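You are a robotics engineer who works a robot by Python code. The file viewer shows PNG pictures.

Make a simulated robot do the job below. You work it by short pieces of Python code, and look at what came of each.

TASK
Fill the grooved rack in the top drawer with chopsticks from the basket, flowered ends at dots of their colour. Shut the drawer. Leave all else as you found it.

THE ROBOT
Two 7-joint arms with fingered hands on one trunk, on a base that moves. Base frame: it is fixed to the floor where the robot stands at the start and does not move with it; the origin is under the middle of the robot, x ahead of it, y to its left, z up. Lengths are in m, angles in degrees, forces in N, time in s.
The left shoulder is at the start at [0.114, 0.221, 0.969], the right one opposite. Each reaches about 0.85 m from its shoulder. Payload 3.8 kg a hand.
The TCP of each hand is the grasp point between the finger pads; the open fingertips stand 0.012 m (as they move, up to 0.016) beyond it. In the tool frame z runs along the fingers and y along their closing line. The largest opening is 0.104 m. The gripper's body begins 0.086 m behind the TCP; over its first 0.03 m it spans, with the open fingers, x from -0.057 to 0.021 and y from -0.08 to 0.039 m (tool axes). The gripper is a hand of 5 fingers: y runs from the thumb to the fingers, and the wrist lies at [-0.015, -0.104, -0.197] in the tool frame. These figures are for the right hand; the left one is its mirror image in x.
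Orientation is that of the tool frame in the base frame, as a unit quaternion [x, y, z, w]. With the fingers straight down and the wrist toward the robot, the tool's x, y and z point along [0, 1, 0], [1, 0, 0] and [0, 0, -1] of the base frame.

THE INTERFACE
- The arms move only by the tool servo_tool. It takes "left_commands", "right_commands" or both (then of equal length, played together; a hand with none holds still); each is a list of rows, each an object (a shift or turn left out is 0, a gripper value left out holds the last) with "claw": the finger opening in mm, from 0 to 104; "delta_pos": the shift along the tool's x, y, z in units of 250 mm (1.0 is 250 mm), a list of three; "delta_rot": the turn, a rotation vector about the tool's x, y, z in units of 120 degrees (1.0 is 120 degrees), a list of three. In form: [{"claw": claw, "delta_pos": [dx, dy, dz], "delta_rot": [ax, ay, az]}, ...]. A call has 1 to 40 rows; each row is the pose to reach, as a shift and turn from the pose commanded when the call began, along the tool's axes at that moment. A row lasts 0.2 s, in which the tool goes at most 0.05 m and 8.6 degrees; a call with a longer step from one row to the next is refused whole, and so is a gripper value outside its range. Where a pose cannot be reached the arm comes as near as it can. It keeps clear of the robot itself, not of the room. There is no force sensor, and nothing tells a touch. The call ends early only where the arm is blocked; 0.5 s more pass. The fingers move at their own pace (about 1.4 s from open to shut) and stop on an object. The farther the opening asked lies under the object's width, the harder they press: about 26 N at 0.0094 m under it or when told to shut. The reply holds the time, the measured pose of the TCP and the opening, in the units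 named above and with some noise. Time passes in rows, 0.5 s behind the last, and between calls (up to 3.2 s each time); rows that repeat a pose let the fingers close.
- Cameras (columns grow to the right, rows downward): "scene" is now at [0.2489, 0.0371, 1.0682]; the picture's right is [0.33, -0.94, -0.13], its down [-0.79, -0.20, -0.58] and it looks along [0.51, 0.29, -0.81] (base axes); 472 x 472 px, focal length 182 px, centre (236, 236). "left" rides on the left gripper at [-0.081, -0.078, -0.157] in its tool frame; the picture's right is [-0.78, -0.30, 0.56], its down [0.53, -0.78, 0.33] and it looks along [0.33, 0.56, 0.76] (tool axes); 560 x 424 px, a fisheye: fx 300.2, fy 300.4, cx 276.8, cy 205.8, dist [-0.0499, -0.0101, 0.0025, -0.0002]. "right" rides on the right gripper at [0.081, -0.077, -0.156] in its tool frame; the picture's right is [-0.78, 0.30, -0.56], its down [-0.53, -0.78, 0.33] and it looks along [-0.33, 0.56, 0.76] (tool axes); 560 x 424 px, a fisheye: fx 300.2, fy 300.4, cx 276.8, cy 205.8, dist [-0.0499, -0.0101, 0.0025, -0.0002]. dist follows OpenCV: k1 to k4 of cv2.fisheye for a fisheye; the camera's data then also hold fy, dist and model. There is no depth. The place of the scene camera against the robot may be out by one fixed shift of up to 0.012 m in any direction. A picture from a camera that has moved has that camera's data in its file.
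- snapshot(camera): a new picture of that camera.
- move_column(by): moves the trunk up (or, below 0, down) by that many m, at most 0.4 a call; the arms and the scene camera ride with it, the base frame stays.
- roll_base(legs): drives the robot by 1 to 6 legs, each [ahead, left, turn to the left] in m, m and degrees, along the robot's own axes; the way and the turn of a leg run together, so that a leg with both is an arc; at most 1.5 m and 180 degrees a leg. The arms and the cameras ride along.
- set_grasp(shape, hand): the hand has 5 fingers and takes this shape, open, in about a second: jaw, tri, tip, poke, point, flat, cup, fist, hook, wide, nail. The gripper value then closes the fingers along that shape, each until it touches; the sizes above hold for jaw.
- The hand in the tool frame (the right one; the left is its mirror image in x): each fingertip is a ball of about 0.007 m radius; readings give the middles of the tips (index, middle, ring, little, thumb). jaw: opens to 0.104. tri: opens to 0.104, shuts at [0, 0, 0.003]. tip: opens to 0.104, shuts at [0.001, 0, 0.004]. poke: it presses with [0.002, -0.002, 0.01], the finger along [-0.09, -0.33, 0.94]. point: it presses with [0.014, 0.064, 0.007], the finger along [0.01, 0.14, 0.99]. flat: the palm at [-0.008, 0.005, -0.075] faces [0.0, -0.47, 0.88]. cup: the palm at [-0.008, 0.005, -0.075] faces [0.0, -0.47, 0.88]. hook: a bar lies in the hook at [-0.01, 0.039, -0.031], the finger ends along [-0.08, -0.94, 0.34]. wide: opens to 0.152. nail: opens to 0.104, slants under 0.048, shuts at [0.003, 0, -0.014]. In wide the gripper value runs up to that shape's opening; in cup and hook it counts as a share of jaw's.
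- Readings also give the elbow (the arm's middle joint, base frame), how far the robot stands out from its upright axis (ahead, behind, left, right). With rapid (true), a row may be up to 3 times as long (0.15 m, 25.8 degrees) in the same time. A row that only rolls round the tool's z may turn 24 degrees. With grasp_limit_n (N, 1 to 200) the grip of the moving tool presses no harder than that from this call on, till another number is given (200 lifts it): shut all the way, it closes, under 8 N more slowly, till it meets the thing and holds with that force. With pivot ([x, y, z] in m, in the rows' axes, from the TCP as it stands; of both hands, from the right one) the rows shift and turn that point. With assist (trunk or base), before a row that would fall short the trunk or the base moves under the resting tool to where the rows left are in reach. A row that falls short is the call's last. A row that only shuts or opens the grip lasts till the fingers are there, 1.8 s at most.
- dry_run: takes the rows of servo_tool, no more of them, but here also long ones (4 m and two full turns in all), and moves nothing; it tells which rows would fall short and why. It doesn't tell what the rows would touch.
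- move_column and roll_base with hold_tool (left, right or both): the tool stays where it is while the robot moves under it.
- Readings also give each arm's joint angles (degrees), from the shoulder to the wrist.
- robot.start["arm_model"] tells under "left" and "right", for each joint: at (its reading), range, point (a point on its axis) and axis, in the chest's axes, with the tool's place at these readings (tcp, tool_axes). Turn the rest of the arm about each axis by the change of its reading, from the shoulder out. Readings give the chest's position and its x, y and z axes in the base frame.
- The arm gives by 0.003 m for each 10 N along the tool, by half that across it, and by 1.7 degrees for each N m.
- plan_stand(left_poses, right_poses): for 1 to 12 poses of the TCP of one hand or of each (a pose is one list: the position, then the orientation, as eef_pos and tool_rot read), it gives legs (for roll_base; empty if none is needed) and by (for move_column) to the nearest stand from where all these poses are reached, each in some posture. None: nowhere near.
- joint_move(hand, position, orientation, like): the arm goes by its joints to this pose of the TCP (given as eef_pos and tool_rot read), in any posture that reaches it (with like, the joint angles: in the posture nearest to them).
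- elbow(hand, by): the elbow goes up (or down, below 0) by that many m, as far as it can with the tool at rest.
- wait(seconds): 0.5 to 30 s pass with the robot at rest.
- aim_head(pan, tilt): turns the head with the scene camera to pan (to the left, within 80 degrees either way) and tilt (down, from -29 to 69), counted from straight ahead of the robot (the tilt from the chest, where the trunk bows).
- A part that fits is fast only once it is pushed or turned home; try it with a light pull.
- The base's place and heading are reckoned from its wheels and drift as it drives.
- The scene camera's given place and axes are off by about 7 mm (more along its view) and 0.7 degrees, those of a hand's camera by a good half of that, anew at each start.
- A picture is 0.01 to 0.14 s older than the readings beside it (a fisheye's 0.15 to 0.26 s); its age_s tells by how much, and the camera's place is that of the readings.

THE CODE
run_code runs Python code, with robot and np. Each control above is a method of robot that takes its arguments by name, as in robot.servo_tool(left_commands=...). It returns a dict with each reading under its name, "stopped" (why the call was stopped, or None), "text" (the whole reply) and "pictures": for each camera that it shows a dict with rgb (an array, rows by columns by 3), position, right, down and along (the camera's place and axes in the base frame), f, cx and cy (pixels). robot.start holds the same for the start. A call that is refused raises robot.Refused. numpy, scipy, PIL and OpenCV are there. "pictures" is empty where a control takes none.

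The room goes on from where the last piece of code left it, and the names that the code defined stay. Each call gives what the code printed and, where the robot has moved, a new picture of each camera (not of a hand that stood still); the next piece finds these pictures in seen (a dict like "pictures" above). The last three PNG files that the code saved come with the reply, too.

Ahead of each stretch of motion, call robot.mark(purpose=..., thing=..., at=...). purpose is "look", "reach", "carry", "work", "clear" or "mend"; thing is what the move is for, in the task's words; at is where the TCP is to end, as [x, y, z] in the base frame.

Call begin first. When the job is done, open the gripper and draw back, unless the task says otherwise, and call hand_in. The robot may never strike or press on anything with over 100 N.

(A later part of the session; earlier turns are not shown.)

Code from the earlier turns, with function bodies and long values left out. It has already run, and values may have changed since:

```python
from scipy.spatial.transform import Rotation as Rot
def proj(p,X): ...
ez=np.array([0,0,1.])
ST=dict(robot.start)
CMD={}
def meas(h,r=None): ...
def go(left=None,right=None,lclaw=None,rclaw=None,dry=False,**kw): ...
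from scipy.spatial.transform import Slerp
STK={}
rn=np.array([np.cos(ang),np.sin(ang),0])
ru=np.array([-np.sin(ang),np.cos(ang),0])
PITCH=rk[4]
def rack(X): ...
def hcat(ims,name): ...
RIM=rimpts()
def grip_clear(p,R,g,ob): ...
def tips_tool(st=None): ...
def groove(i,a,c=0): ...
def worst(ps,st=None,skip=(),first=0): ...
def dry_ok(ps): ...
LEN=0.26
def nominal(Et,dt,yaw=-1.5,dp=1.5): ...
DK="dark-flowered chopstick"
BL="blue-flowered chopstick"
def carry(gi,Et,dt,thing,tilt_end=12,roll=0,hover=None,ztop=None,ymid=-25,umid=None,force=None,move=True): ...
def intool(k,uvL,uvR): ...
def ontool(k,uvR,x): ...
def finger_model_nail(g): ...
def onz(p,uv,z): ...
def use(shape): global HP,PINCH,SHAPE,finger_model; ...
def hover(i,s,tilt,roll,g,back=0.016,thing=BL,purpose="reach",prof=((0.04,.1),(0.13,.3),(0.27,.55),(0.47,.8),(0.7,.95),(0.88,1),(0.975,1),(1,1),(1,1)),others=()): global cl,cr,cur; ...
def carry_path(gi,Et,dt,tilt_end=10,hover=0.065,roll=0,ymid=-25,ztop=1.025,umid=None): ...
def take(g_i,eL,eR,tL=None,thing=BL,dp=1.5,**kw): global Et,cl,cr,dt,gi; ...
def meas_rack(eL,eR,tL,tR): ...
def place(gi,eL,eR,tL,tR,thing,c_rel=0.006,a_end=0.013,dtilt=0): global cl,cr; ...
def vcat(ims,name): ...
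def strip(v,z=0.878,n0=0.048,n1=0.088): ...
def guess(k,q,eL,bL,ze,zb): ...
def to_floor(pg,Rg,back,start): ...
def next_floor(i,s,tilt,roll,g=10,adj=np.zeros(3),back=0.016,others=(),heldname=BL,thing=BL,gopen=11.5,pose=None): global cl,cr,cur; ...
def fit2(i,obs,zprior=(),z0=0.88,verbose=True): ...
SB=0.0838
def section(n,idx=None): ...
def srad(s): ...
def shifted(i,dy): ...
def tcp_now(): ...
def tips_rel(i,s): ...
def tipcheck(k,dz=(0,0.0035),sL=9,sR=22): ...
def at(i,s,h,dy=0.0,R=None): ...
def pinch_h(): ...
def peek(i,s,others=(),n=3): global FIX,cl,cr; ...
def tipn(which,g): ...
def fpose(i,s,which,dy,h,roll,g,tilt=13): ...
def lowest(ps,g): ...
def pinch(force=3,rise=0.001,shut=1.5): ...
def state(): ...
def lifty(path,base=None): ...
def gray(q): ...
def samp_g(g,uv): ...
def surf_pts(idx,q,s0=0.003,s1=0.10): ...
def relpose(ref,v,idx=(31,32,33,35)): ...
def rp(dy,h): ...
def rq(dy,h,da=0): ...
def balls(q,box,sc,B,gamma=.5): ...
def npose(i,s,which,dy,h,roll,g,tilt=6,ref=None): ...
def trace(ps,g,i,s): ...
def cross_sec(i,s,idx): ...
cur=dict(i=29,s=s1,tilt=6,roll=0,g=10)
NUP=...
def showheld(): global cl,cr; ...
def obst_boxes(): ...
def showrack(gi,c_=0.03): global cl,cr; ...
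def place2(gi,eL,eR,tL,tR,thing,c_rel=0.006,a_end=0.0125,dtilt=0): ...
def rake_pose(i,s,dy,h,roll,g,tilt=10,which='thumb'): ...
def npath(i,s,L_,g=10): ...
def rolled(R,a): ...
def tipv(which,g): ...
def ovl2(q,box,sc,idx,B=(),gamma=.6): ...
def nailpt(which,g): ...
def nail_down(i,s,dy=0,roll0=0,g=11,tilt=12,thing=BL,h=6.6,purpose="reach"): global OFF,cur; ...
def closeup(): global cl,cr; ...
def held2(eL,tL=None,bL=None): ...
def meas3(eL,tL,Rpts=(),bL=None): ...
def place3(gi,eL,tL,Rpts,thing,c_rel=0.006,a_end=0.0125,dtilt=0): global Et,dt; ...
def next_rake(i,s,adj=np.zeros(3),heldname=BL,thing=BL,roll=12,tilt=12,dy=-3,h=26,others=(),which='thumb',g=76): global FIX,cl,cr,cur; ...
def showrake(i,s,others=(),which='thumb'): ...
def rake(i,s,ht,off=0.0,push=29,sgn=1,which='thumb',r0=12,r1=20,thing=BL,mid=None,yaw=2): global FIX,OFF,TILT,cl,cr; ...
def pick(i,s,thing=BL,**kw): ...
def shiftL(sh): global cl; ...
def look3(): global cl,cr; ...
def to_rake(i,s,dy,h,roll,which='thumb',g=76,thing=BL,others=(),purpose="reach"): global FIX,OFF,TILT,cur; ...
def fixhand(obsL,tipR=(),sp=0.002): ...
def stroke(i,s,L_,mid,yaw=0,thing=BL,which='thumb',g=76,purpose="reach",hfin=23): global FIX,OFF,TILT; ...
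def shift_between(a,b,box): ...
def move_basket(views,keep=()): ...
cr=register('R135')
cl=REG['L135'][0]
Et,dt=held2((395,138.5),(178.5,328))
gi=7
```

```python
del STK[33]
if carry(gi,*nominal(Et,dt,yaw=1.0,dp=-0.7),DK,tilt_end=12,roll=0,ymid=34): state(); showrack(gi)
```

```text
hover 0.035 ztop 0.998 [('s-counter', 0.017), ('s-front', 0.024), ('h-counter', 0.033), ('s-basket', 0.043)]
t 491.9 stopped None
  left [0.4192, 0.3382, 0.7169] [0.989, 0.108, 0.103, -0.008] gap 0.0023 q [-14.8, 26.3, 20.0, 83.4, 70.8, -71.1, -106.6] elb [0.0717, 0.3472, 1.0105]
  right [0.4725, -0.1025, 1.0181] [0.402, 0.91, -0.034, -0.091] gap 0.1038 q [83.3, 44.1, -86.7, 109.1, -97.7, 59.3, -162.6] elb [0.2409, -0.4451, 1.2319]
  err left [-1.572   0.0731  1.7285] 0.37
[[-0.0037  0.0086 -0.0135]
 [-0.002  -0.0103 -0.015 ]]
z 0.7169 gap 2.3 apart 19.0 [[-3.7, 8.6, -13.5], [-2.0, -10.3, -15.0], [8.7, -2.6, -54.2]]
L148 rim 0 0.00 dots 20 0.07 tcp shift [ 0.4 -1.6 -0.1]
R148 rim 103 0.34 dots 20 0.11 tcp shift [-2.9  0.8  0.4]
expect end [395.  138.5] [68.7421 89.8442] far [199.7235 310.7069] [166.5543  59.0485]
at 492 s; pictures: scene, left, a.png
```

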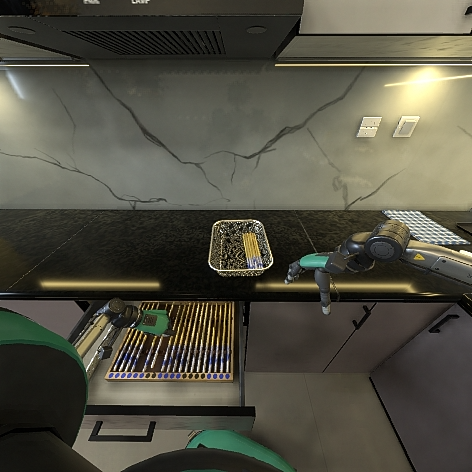

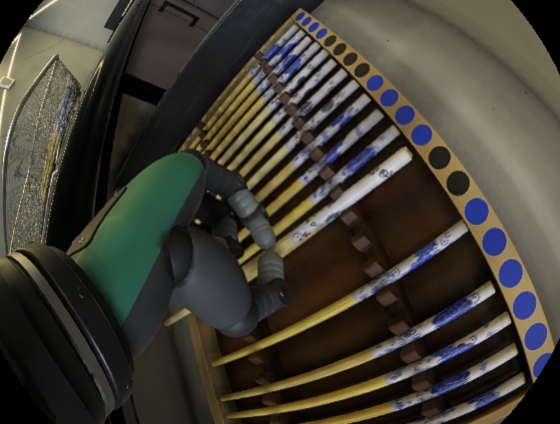

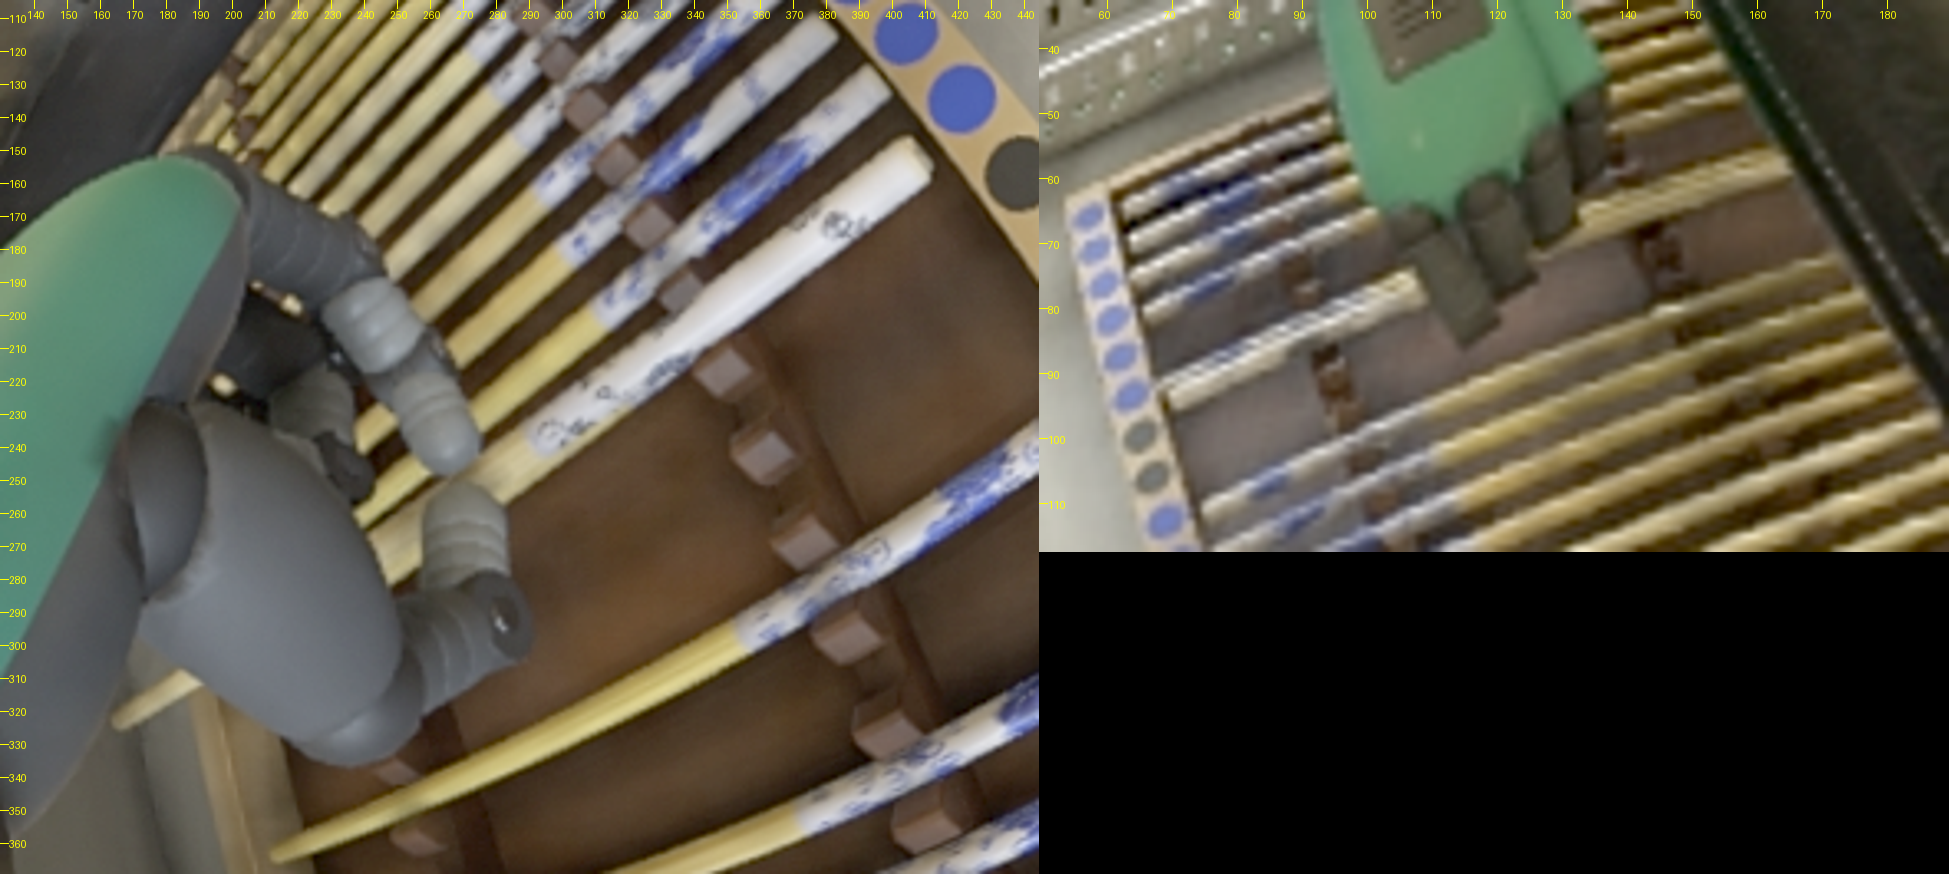

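```python
E,T,p,R=meas3((409,151.5),(164.5,323),[(71,93.7),(85,87.3),(106,78.3),(140,66.5),(162,58.5)])
print(proj(cr,E),proj(cr,T)); Et2=R.inv().apply(E-p); dt2=R.inv().apply(T-E); dt2/=np.linalg.norm(dt2); s=(-0.003-Et2[0])/dt2[0]
print(s,np.degrees(np.arctan2(dt2[1],dt2[0])),np.degrees(np.arcsin(dt2[2])),Et2+dt2*s)
```

```text
end [ 0.0118 -0.1387  0.0308] tip [ 0.2716 -0.1461  0.0395] res [ 0.1 -0.5  2.9  0.1 -0.2 -0.3 -0.2 -1.7  0. ]
 bar 0.071 groove 7.01 height 0.0328
 bar 0.196 groove 7.19 height 0.0369
[69.365  94.3759] [180.2734  53.2749]
0.10235961862571454 2.2809639729620352 9.949949901657597 [-0.003  -0.0017 -0.0075]
at 492 s; pictures: none, as the robot has not moved
```

```python
place3(7,(409,151.5),(164.5,323),[(71,93.7),(85,87.3),(106,78.3),(140,66.5),(162,58.5)],DK,c_rel=0.0035,dtilt=-4)
```

```text
end [ 0.0118 -0.1387  0.0308] tip [ 0.2716 -0.1461  0.0395] res [ 0.1 -0.5  2.9  0.1 -0.2 -0.3 -0.2 -1.7  0. ]
 bar 0.071 groove 7.01 height 0.0328
 bar 0.196 groove 7.19 height 0.0369
s 0.1019 dyaw 1.6 shift [ 0.0007  0.0014 -0.0307] slope -1.9 pin [-0.0035 -0.0018 -0.0076]
[('h-counter', 0.032), ('h-front', 0.064)]
t 493.6 stopped None
  left [0.4212, 0.3387, 0.6849] [0.99, 0.122, 0.069, -0.01] gap 0.0022 q [-9.7, 26.3, 17.0, 74.3, 69.7, -70.2, -107.1] elb [0.0942, 0.3444, 1.0078]
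  right [0.4726, -0.1025, 1.0181] [0.402, 0.91, -0.034, -0.091] gap 0.1038 q [83.3, 44.1, -86.7, 109.1, -97.7, 59.3, -162.6] elb [0.2409, -0.4451, 1.2319]
  err left [ 0.4442 -0.9844  0.7508] 0.18
z 0.6849 gap 2.2 apart 19.0 [[-3.7, 8.6, -13.5], [-2.0, -10.3, -15.0], [8.7, -2.6, -54.2]]
L149 rim 0 0.00 dots 17 0.28 tcp shift [-0.  -0.4  1.4]
R149 rim 103 0.34 dots 20 0.11 tcp shift [-2.9  0.7  0.4]
expect end [409.  151.5] [ 71.608  101.7798] far [190.5594 306.3234] [165.2276  67.2598]
at 494 s; pictures: scene, left, a.png
```

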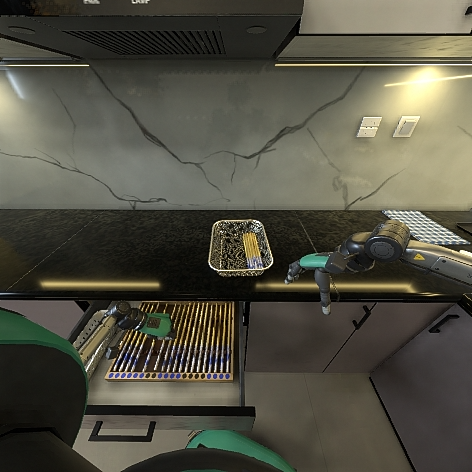

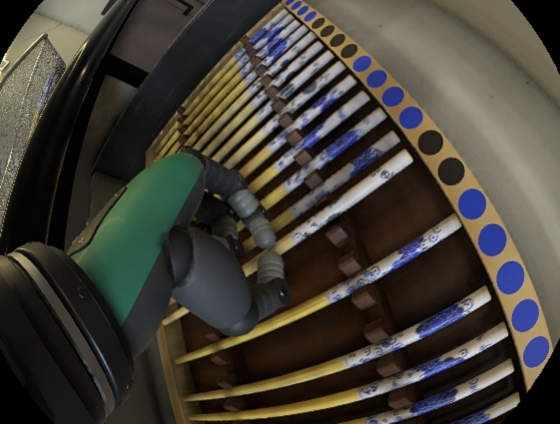

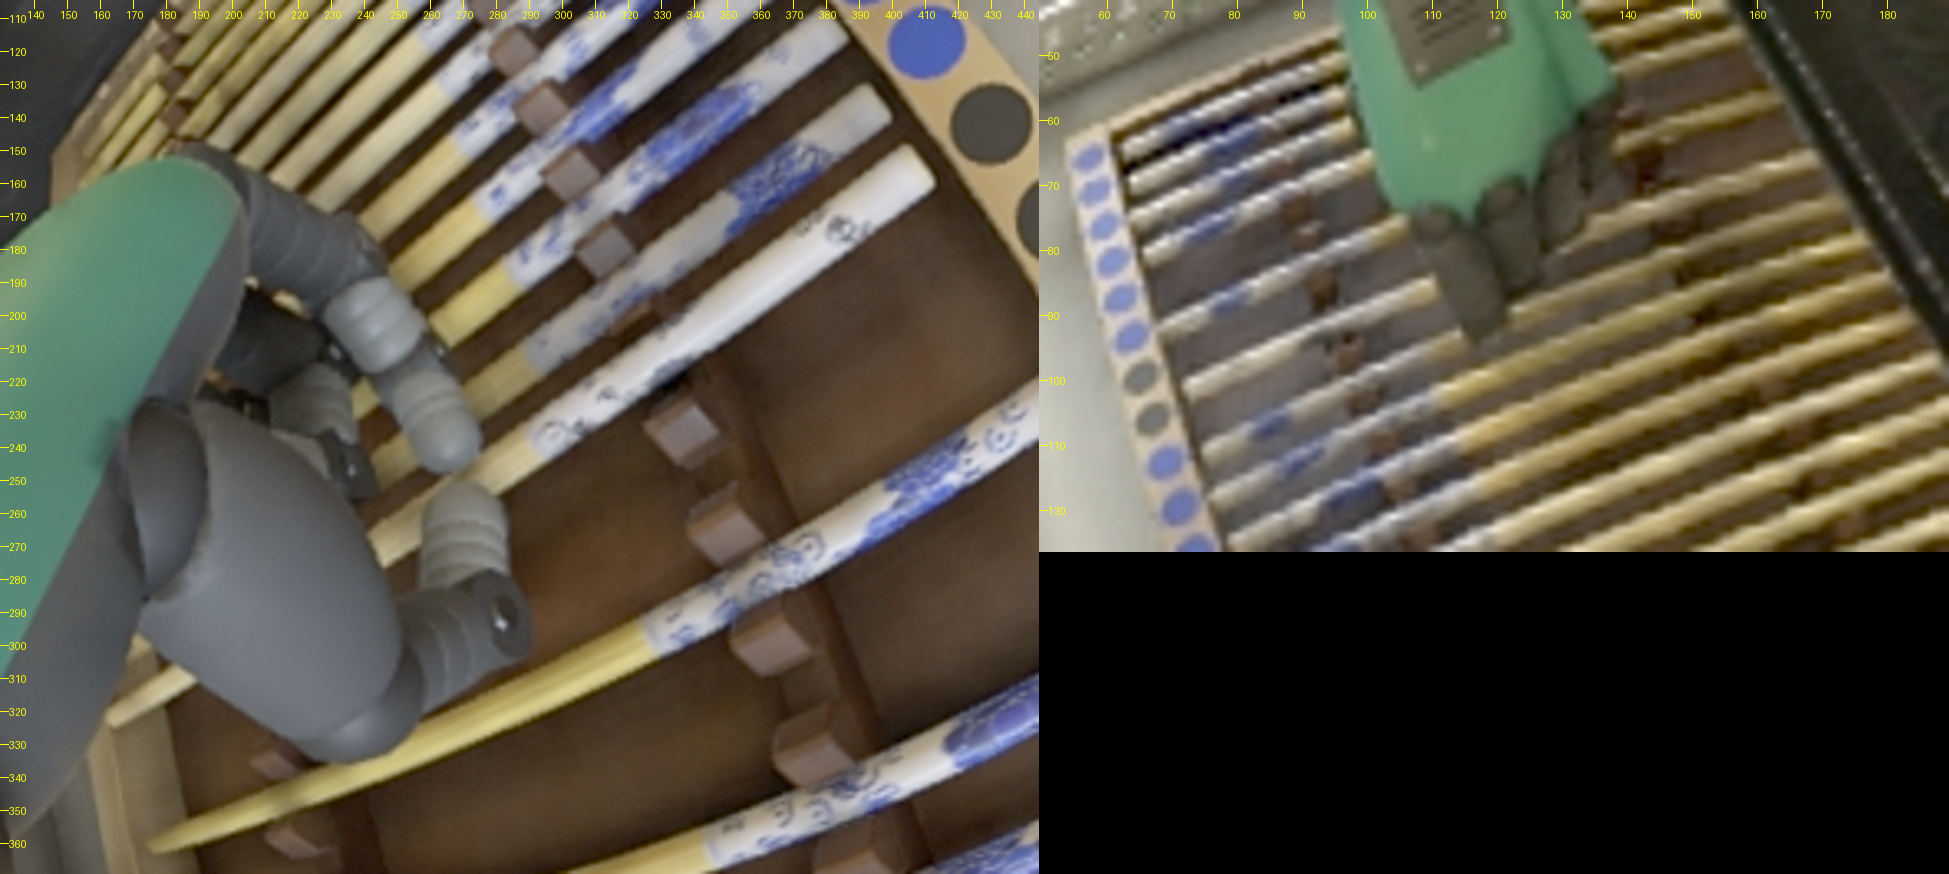

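```python
E,T,_,_=meas3((409.5,154),(162,322.5),[(73,101.7),(90,94),(109,86),(135,76.5),(168,65.5)])
adj=groove(gi,0.012,0)-E; adj=(adj@rn)*rn+(-rack((E+T)/2)[1]-PITCH*gi)*ru
print(adj)
if np.linalg.norm(adj)<0.003: next_rake(30,0.096,adj=adj,heldname=DK,thing=BL,roll=-13,dy=0,h=27,others=(23,22),which='index')
```

```text
end [ 0.0134 -0.1393  0.0046] tip [ 0.2731 -0.1407 -0.0003] res [-0.4 -0.5  2.7  0.2 -0.7 -0.5 -0.1 -0.2  0.9]
 bar 0.071 groove 6.97 height 0.0035
 bar 0.196 groove 7.01 height 0.0011
[-0.0013 -0.0005 -0.    ]
[('h-counter', 0.046), ('h-front', 0.067), ('h-side', 0.084)] rim 0.029
t 499.6 stopped None
  left [0.7223, 0.1275, 0.9149] [0.979, 0.134, 0.085, -0.124] gap 0.079 q [57.2, 14.6, -22.1, 44.4, 43.4, -75.1, -67.3] elb [0.3544, 0.2329, 1.1227]
  right [0.4726, -0.1026, 1.0181] [0.402, 0.91, -0.034, -0.091] gap 0.1038 q [83.3, 44.2, -86.6, 109.1, -97.6, 59.3, -162.6] elb [0.2409, -0.4451, 1.2319]
  err left [2.9326 0.1774 2.546 ] 0.21
z 0.9149 gap 79.0 apart 91.3 [[0.3, 45.3, 5.1], [-0.3, -46.0, 2.9], [8.6, -3.6, -47.3]]
L150 rim 55 0.18 dots 0 0.00 tcp shift [-1.4  1.8  0.5]
R150 rim 87 0.31 dots 20 0.10 tcp shift [-2.9  0.7  0.5]
[(1.0, 29.5), (-87.7, 51.0)]
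at 500 s; pictures: scene, left, a.png, b.png
```

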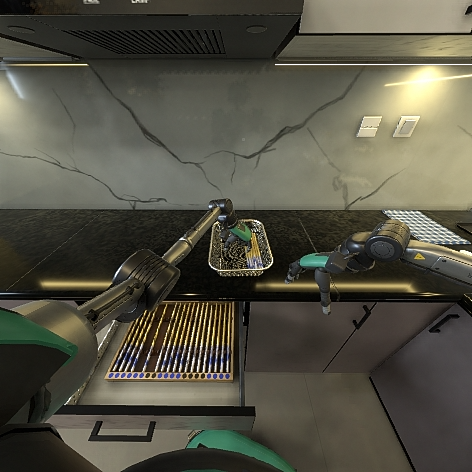

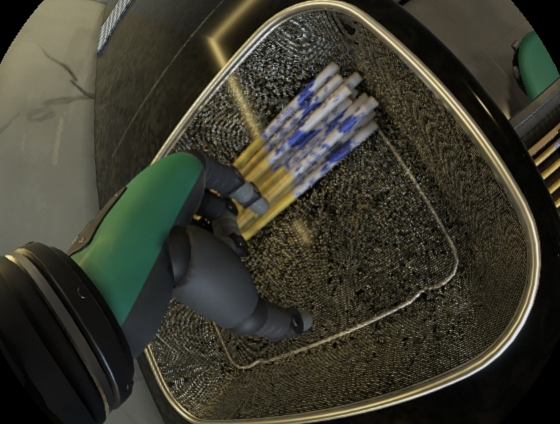

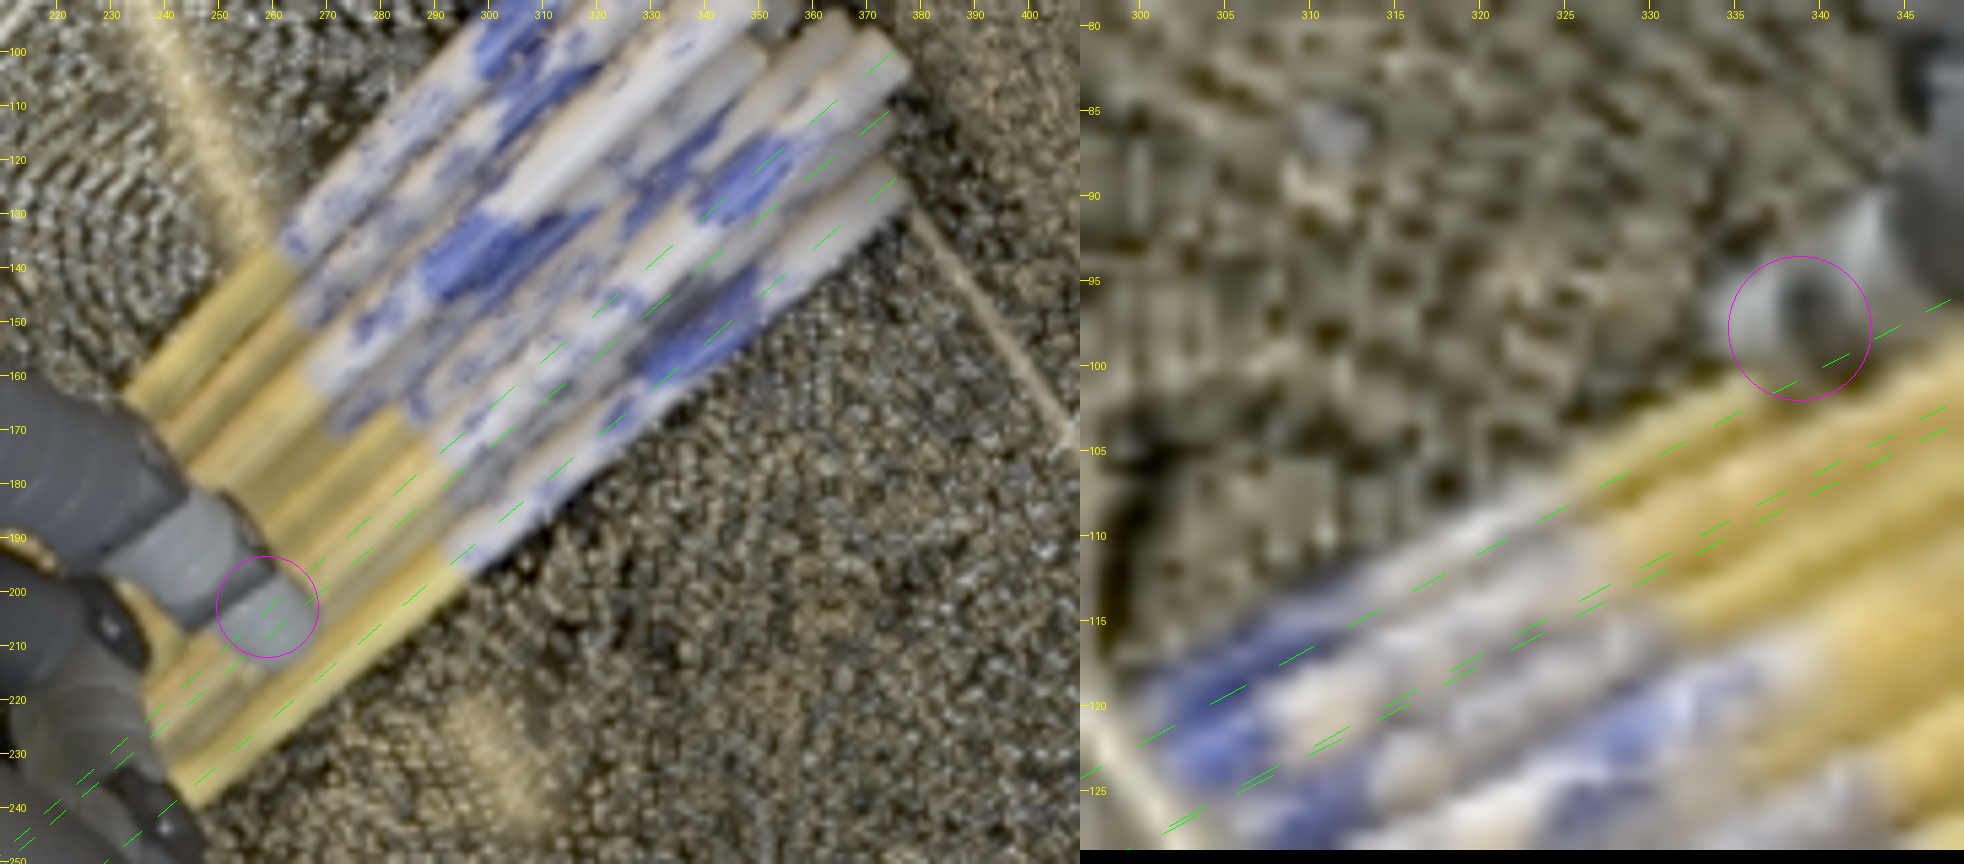

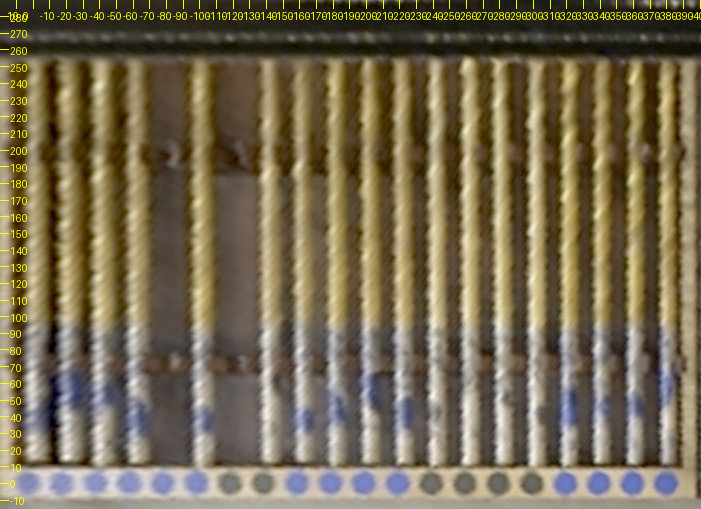

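```python
ht=5.4
L_=[(0,ht+15,-13),(0,ht+10,-13),(-0.3,ht+7.6,-13),(-5,ht+7.8,-13),(-10,ht+7.5,-13),(-15,ht+6.8,-13),(-16.5,ht+13,-13),(-9,ht+16,-13),(-0.5,ht+14,-13),(0,ht+8.5,-13),(-1.5,11.3,-13),(-7,9.8,-14),(-16,9.3,-15.5),(-26,9.3,-17),(-32,9.3,-18),(-33.5,11,-18),(-32.5,18,-18)]
stroke(30,0.096,L_,mid=-44,yaw=1,thing=BL,which='index')
```

```text
t 505.1 stopped None
  left [0.7232, 0.13, 0.8808] [0.982, 0.154, 0.104, -0.021] gap 0.0119 q [50.3, 16.0, -14.5, 45.1, 52.1, -67.7, -75.6] elb [0.3368, 0.2443, 1.0986]
  right [0.4726, -0.1026, 1.0181] [0.402, 0.91, -0.034, -0.091] gap 0.1038 q [83.3, 44.2, -86.6, 109.1, -97.6, 59.3, -162.6] elb [0.2409, -0.4451, 1.2319]
  err left [0.4152 0.2401 2.7837] 0.32
z 0.8808 gap 11.9 apart 27.3 [[-3.1, 13.1, -13.5], [-1.5, -14.1, -15.8], [9.2, -4.9, -46.7]]
L151 rim 10 0.04 dots 0 0.00 tcp shift [-1.3  0.4  0. ]
R151 rim 89 0.29 dots 20 0.12 tcp shift [-2.9  0.8  0.4]
at 505 s; pictures: scene, left, a.png
```

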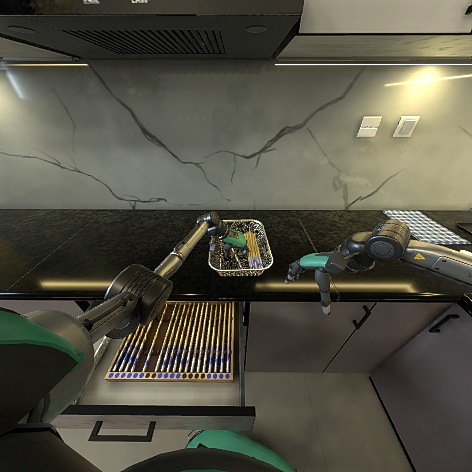

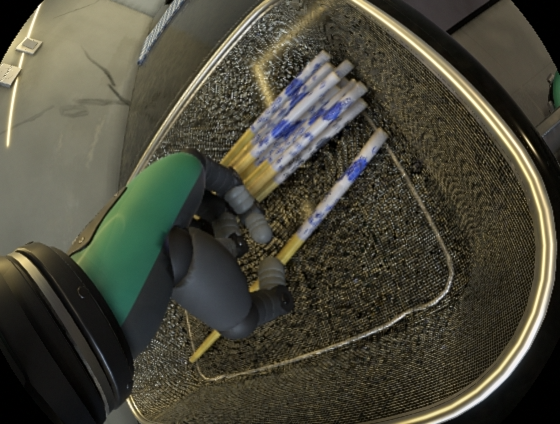

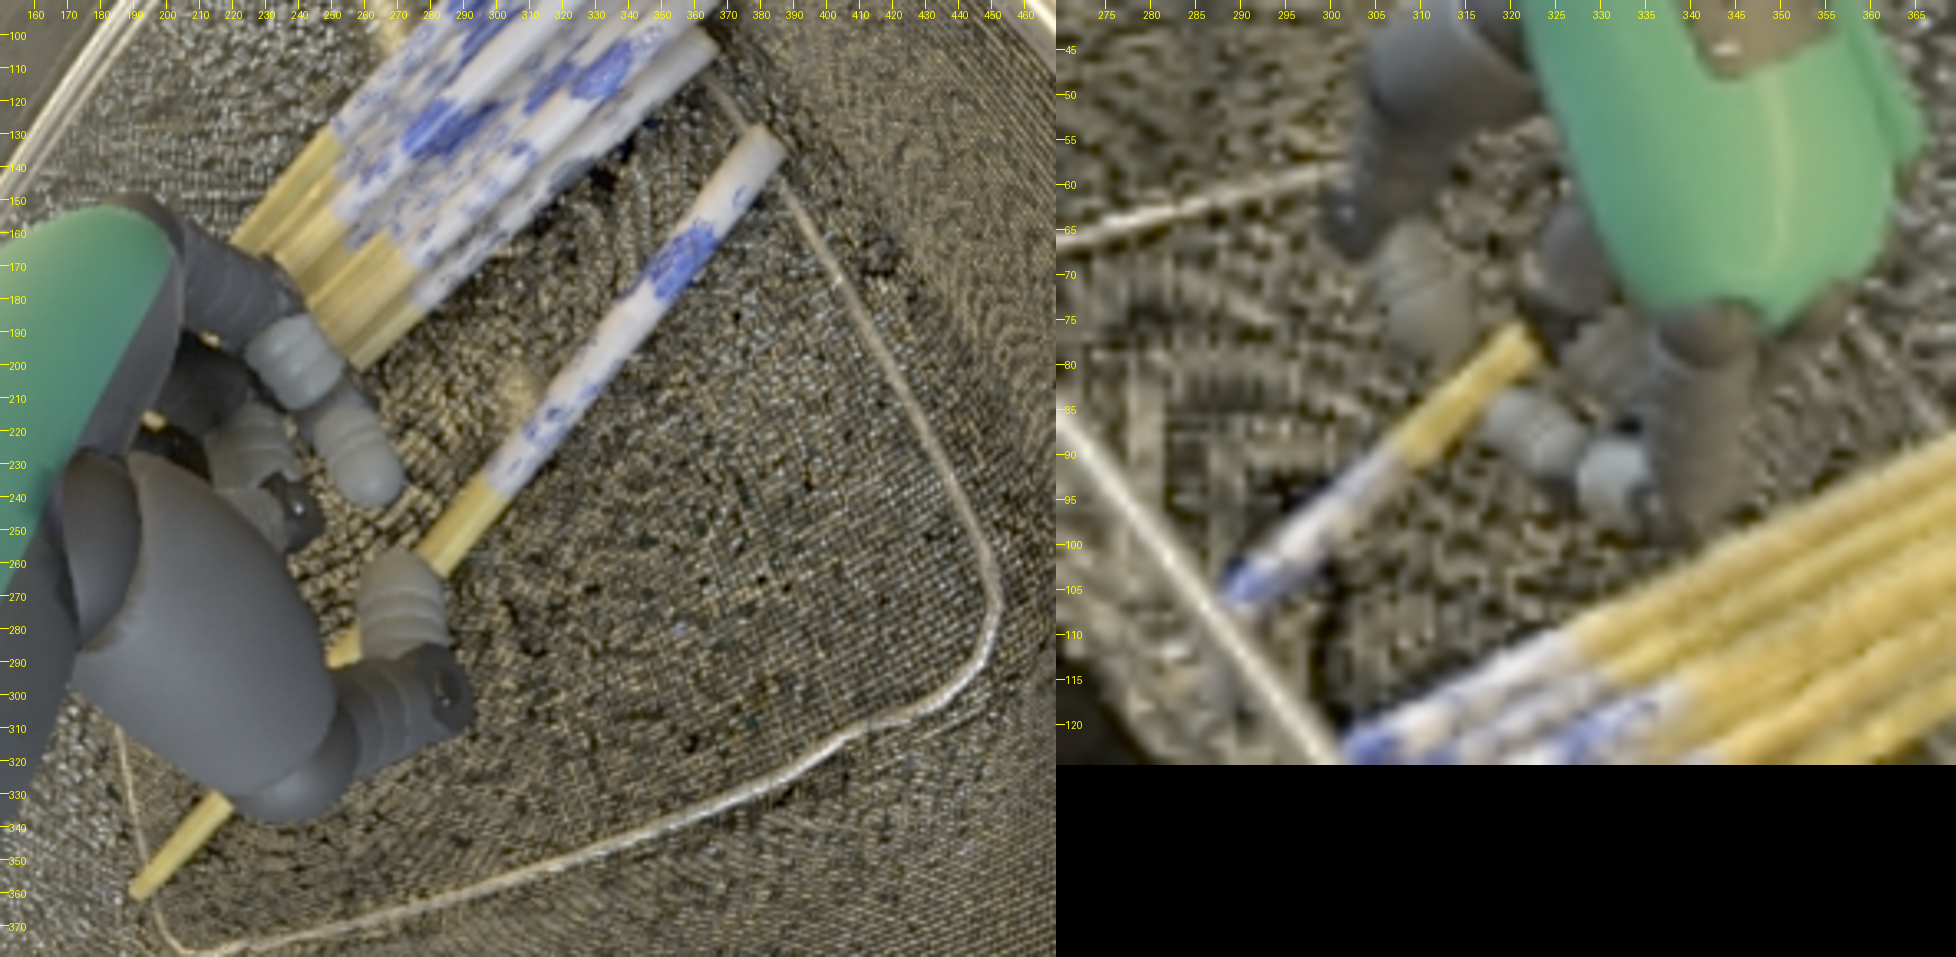

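```python
L,R_=cl,cr
fit2(30,[(L,383.5,130.5,0),(L,299.5,236.5,SB),(R_,307.5,89.7,SB),(L,190,360.5,LEN),(R_,290,105,None),(R_,321,78,None)],[(0.1,0.8755,0.0015)])
for s_ in(0.09,0.1,0.125): cross_sec(30,s_,[30,23,22])
print(tips_rel(30,0.1))
hcat([ovl2(cl,(230,80,440,290),4.5,(30,23,22),[]),ovl2(cr,(275,50,375,125),10,(30,22),[(x,0.007) for x in tips_tool()[:2]])],'a.png')
OFF=[CMD['left'][0]-meas('left')[0]]
pe=npose(30,0.1,'mid',0,6.9,0,11,tilt=12); print(dry_ok([pe]), worst([pe],skip=('basket',)), grip_clear(*pe,0.011,(RIM,np.full(len(RIM),0.003),np.zeros(len(RIM),int))))
print(np.degrees((pe[1]*CMD['left'][1].inv()).magnitude()))
```

```text
30 E [ 0.064  -0.3134  0.877 ] band [ 0.1435 -0.2871  0.8752] tip [ 0.3108 -0.2318  0.8713] yaw 18.3 chi 2.4
30: 0.0/4.0  23: 55.9/5.3  22: 56.0/12.5
30: 0.0/3.8  23: 58.5/5.5  22: 58.5/12.6
30: 0.0/3.3  23: 65.1/6.0  22: 64.6/12.8
[(14.4, 21.4), (-12.0, 24.3)]
True [('h-counter', 0.006), ('h-side', 0.039), ('h-wallR', 0.132), ('h-rhand', 0.174)] (np.float64(0.05517107155362451), np.int64(0))
11.788727161852579
at 505 s; pictures: scene, a.png
```

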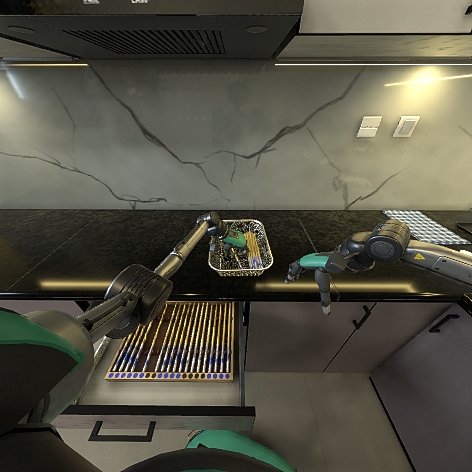

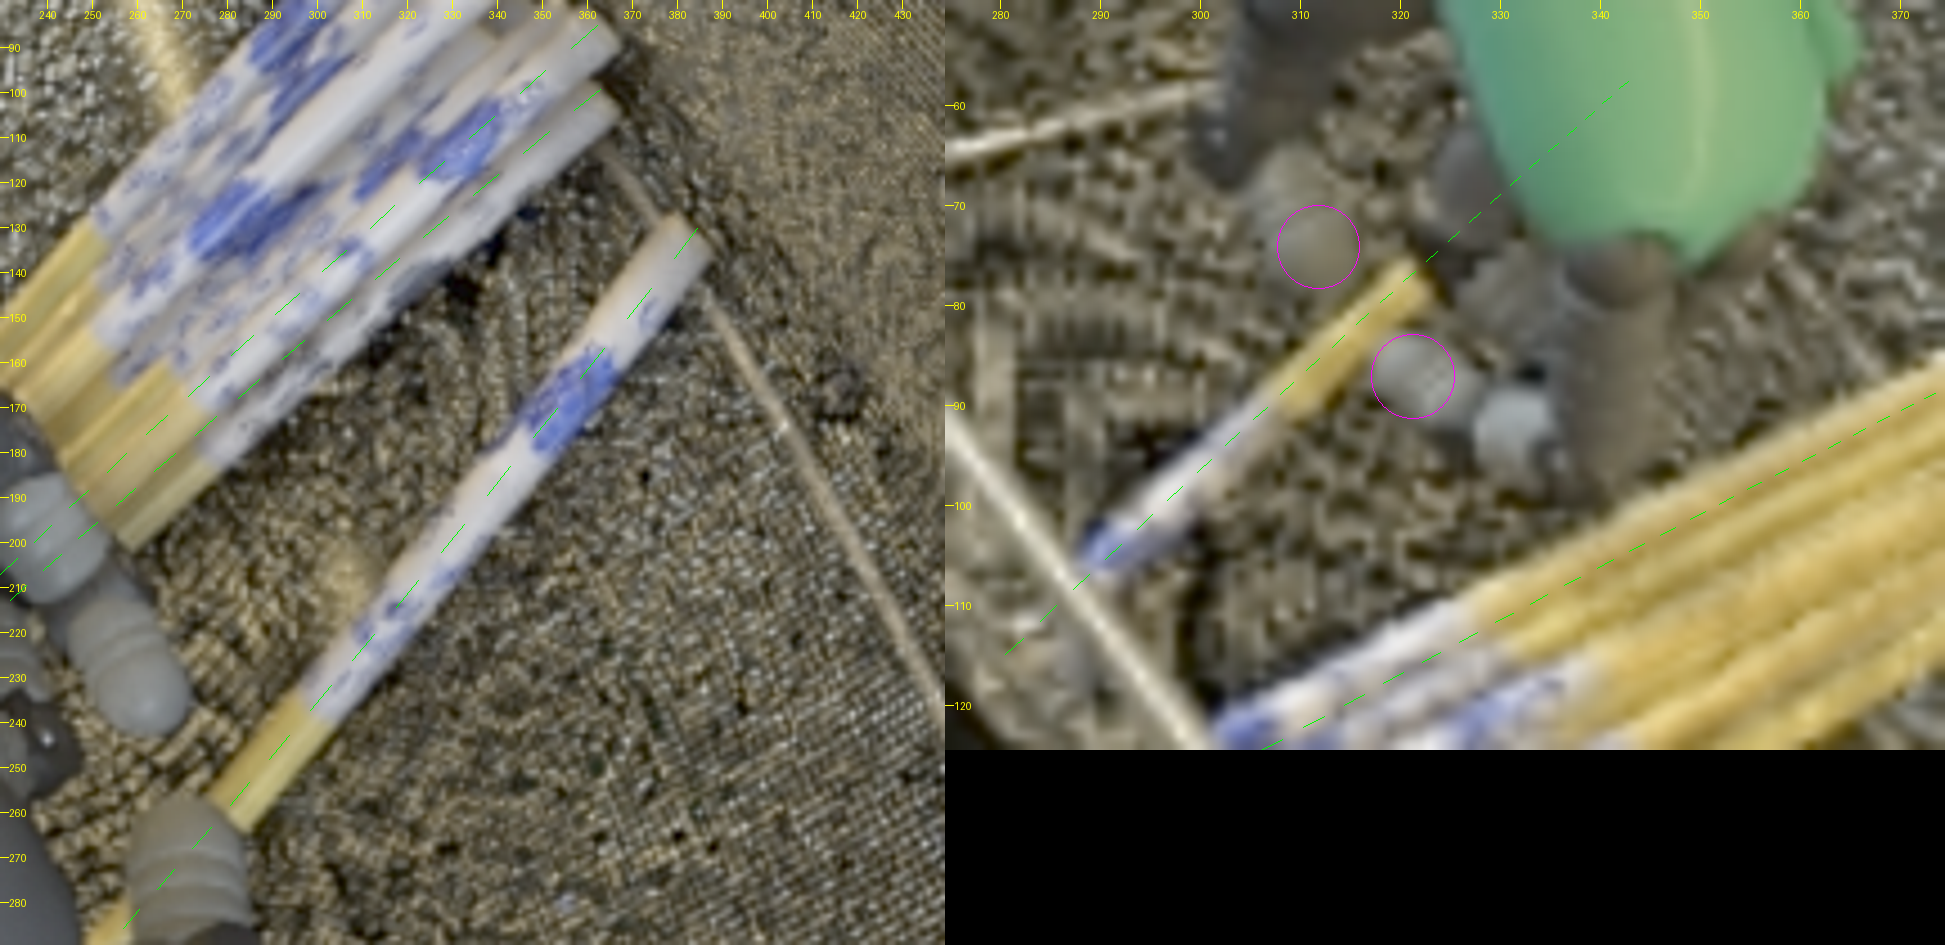

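```python
def nail_down(i,s,dy=0,roll0=0,g=11,tilt=12,thing=BL,h=6.6,purpose="reach"):
    global cur,OFF
    cur=dict(i=i,s=s,tilt=tilt,roll=0,g=g); OFF=[CMD['left'][0]-meas('left')[0]]; p0,R0=CMD['left']
    ps=[npose(i,s,'mid',dy,hh,ro,g,tilt=tilt) for hh,ro in[(19,roll0),(14,roll0),(10,roll0/2),(7.7,0),(h,0)]]
    a=np.degrees((ps[0][1]*R0.inv()).magnitude())
    if a>6:
        n=int(np.ceil(a/6)); sl=Slerp([0,1],Rot.concatenate([R0,ps[0][1]])); ps=[(p0+(ps[0][0]-p0)*k/n,sl(k/n)) for k in range(1,n)]+ps
    else: ps[0]=(ps[0][0]*0.75+p0*0.25,ps[0][1])
    trace(ps[-1:],g,i,s)
    if not dry_ok(ps): return False
    robot.mark(purpose=purpose,thing=thing,at=list(STK[i][0]+STK[i][1]*s)); pe=ps[-1]
    go(left=ps+[pe,(pe[0]+ez*0.0005,pe[1]),(pe[0]+ez*0.0005,pe[1])],lclaw=[None]*(len(ps)+1)+[0,0],grasp_limit_n=5); state()
    t=tips_tool(); return 0.0165<np.linalg.norm(t[0]-t[1])<0.0215 and 0.002<ST['left_finger_gap']<0.0075
pick(30,0.1,thing=BL,h=6.6)
```

```text
ip -36.0/12.7  thumb -13.0/ 7.3  index  13.0/ 6.0  dip  30.0/ 8.6
t 508.1 stopped None
  left [0.7233, 0.1335, 0.8651] [0.962, 0.251, 0.105, -0.026] gap 0.0041 q [45.0, 16.1, -14.1, 51.4, 46.5, -61.5, -62.6] elb [0.3228, 0.2492, 1.0755]
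  right [0.4723, -0.1026, 1.0182] [0.402, 0.91, -0.034, -0.091] gap 0.1038 q [83.3, 44.2, -86.6, 109.1, -97.6, 59.3, -162.6] elb [0.2409, -0.4451, 1.2319]
  err left [0.0335 1.029  2.2866] 0.15
z 0.8651 gap 4.1 apart 19.5 [[-4.7, 8.6, -14.8], [-3.2, -10.8, -16.2], [9.2, -3.7, -54.2]]
t 510.2 stopped None
  left [0.7081, 0.1382, 0.9571] [0.962, 0.251, 0.105, -0.026] gap 0.0043 q [43.8, 20.8, -13.1, 69.4, 46.0, -74.4, -52.3] elb [0.3161, 0.2726, 1.0794]
  right [0.4727, -0.1026, 1.0181] [0.402, 0.91, -0.034, -0.091] gap 0.1038 q [83.3, 44.2, -86.6, 109.1, -97.6, 59.3, -162.6] elb [0.2409, -0.4451, 1.2319]
  err left [1.3769 0.0444 2.2866] 0.15
z 0.9571 gap 4.3 apart 19.5 [[-4.7, 8.6, -14.8], [-3.2, -10.8, -16.2], [7.7, -3.1, -53.9]]
L152 rim 91 0.19 dots 0 0.00 tcp shift [-2.9  0.2  0.3]
R152 rim 81 0.27 dots 20 0.10 tcp shift [-3.   0.8  0.5]
at 510 s; pictures: scene, left, a.png
```

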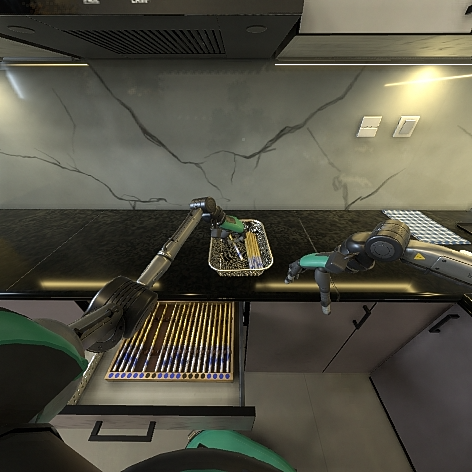

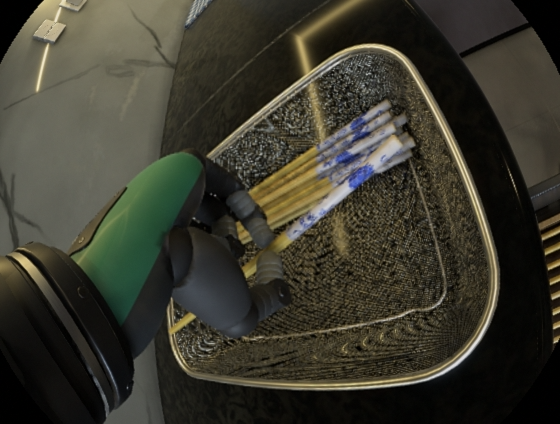

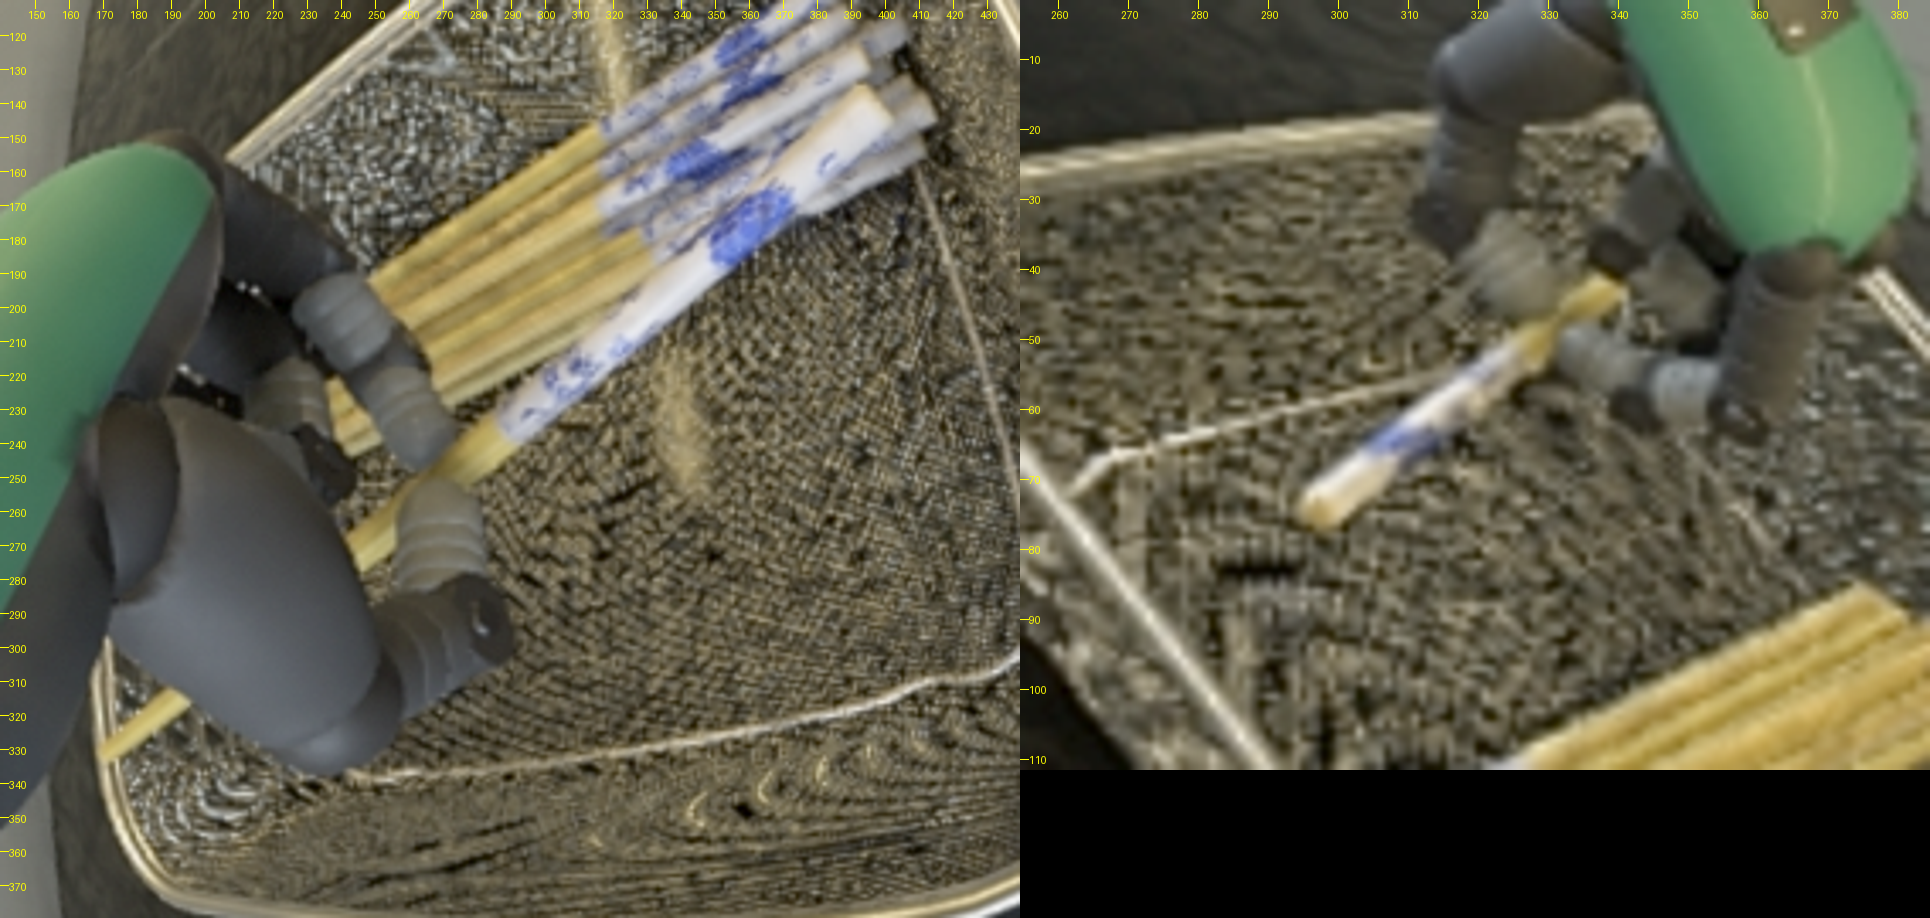

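```python
Et,dt=held2((397,139),(169.5,331.5)); del STK[30]; gi=4
yw=np.degrees(np.arctan2(dt[1],dt[0]))
if carry(gi,*nominal(Et,dt,yaw=yw+1,dp=0),BL,tilt_end=10,roll=0,ymid=34): state(); showrack(gi)
```

```text
s 0.1009 yaw -0.7 pitch 12.9 pin [-0.003  -0.0026 -0.0117] end in R [297.196   72.1927]
hover 0.035 ztop 0.989 [('s-counter', 0.018), ('s-front', 0.02), ('h-counter', 0.029), ('s-basket', 0.043)]
t 515.1 stopped None
  left [0.4117, 0.3971, 0.7152] [0.991, 0.104, 0.086, -0.008] gap 0.0012 q [-12.1, 30.4, 23.9, 73.9, 73.9, -76.3, -113.1] elb [0.0881, 0.3668, 1.0225]
  right [0.4725, -0.1025, 1.0181] [0.402, 0.91, -0.034, -0.091] gap 0.1038 q [83.3, 44.2, -86.6, 109.1, -97.7, 59.3, -162.6] elb [0.2409, -0.4451, 1.2319]
  err left [ 3.6942 -0.1185  0.6576] 0.3
[[-0.0044  0.0069 -0.0128]
 [-0.0025 -0.0117 -0.0142]]
z 0.7152 gap 1.2 apart 18.7 [[-4.4, 6.9, -12.8], [-2.5, -11.7, -14.2], [7.8, -2.3, -54.1]]
L153 rim 0 0.00 dots 18 0.04 tcp shift [-1.2  0.2  0.2]
R153 rim 103 0.35 dots 20 0.11 tcp shift [-2.9  0.7  0.5]
expect end [397. 139.] [65.0262 72.7994] far [192.8775 313.1269] [157.8762  41.8155]
at 515 s; pictures: scene, left, a.png
```

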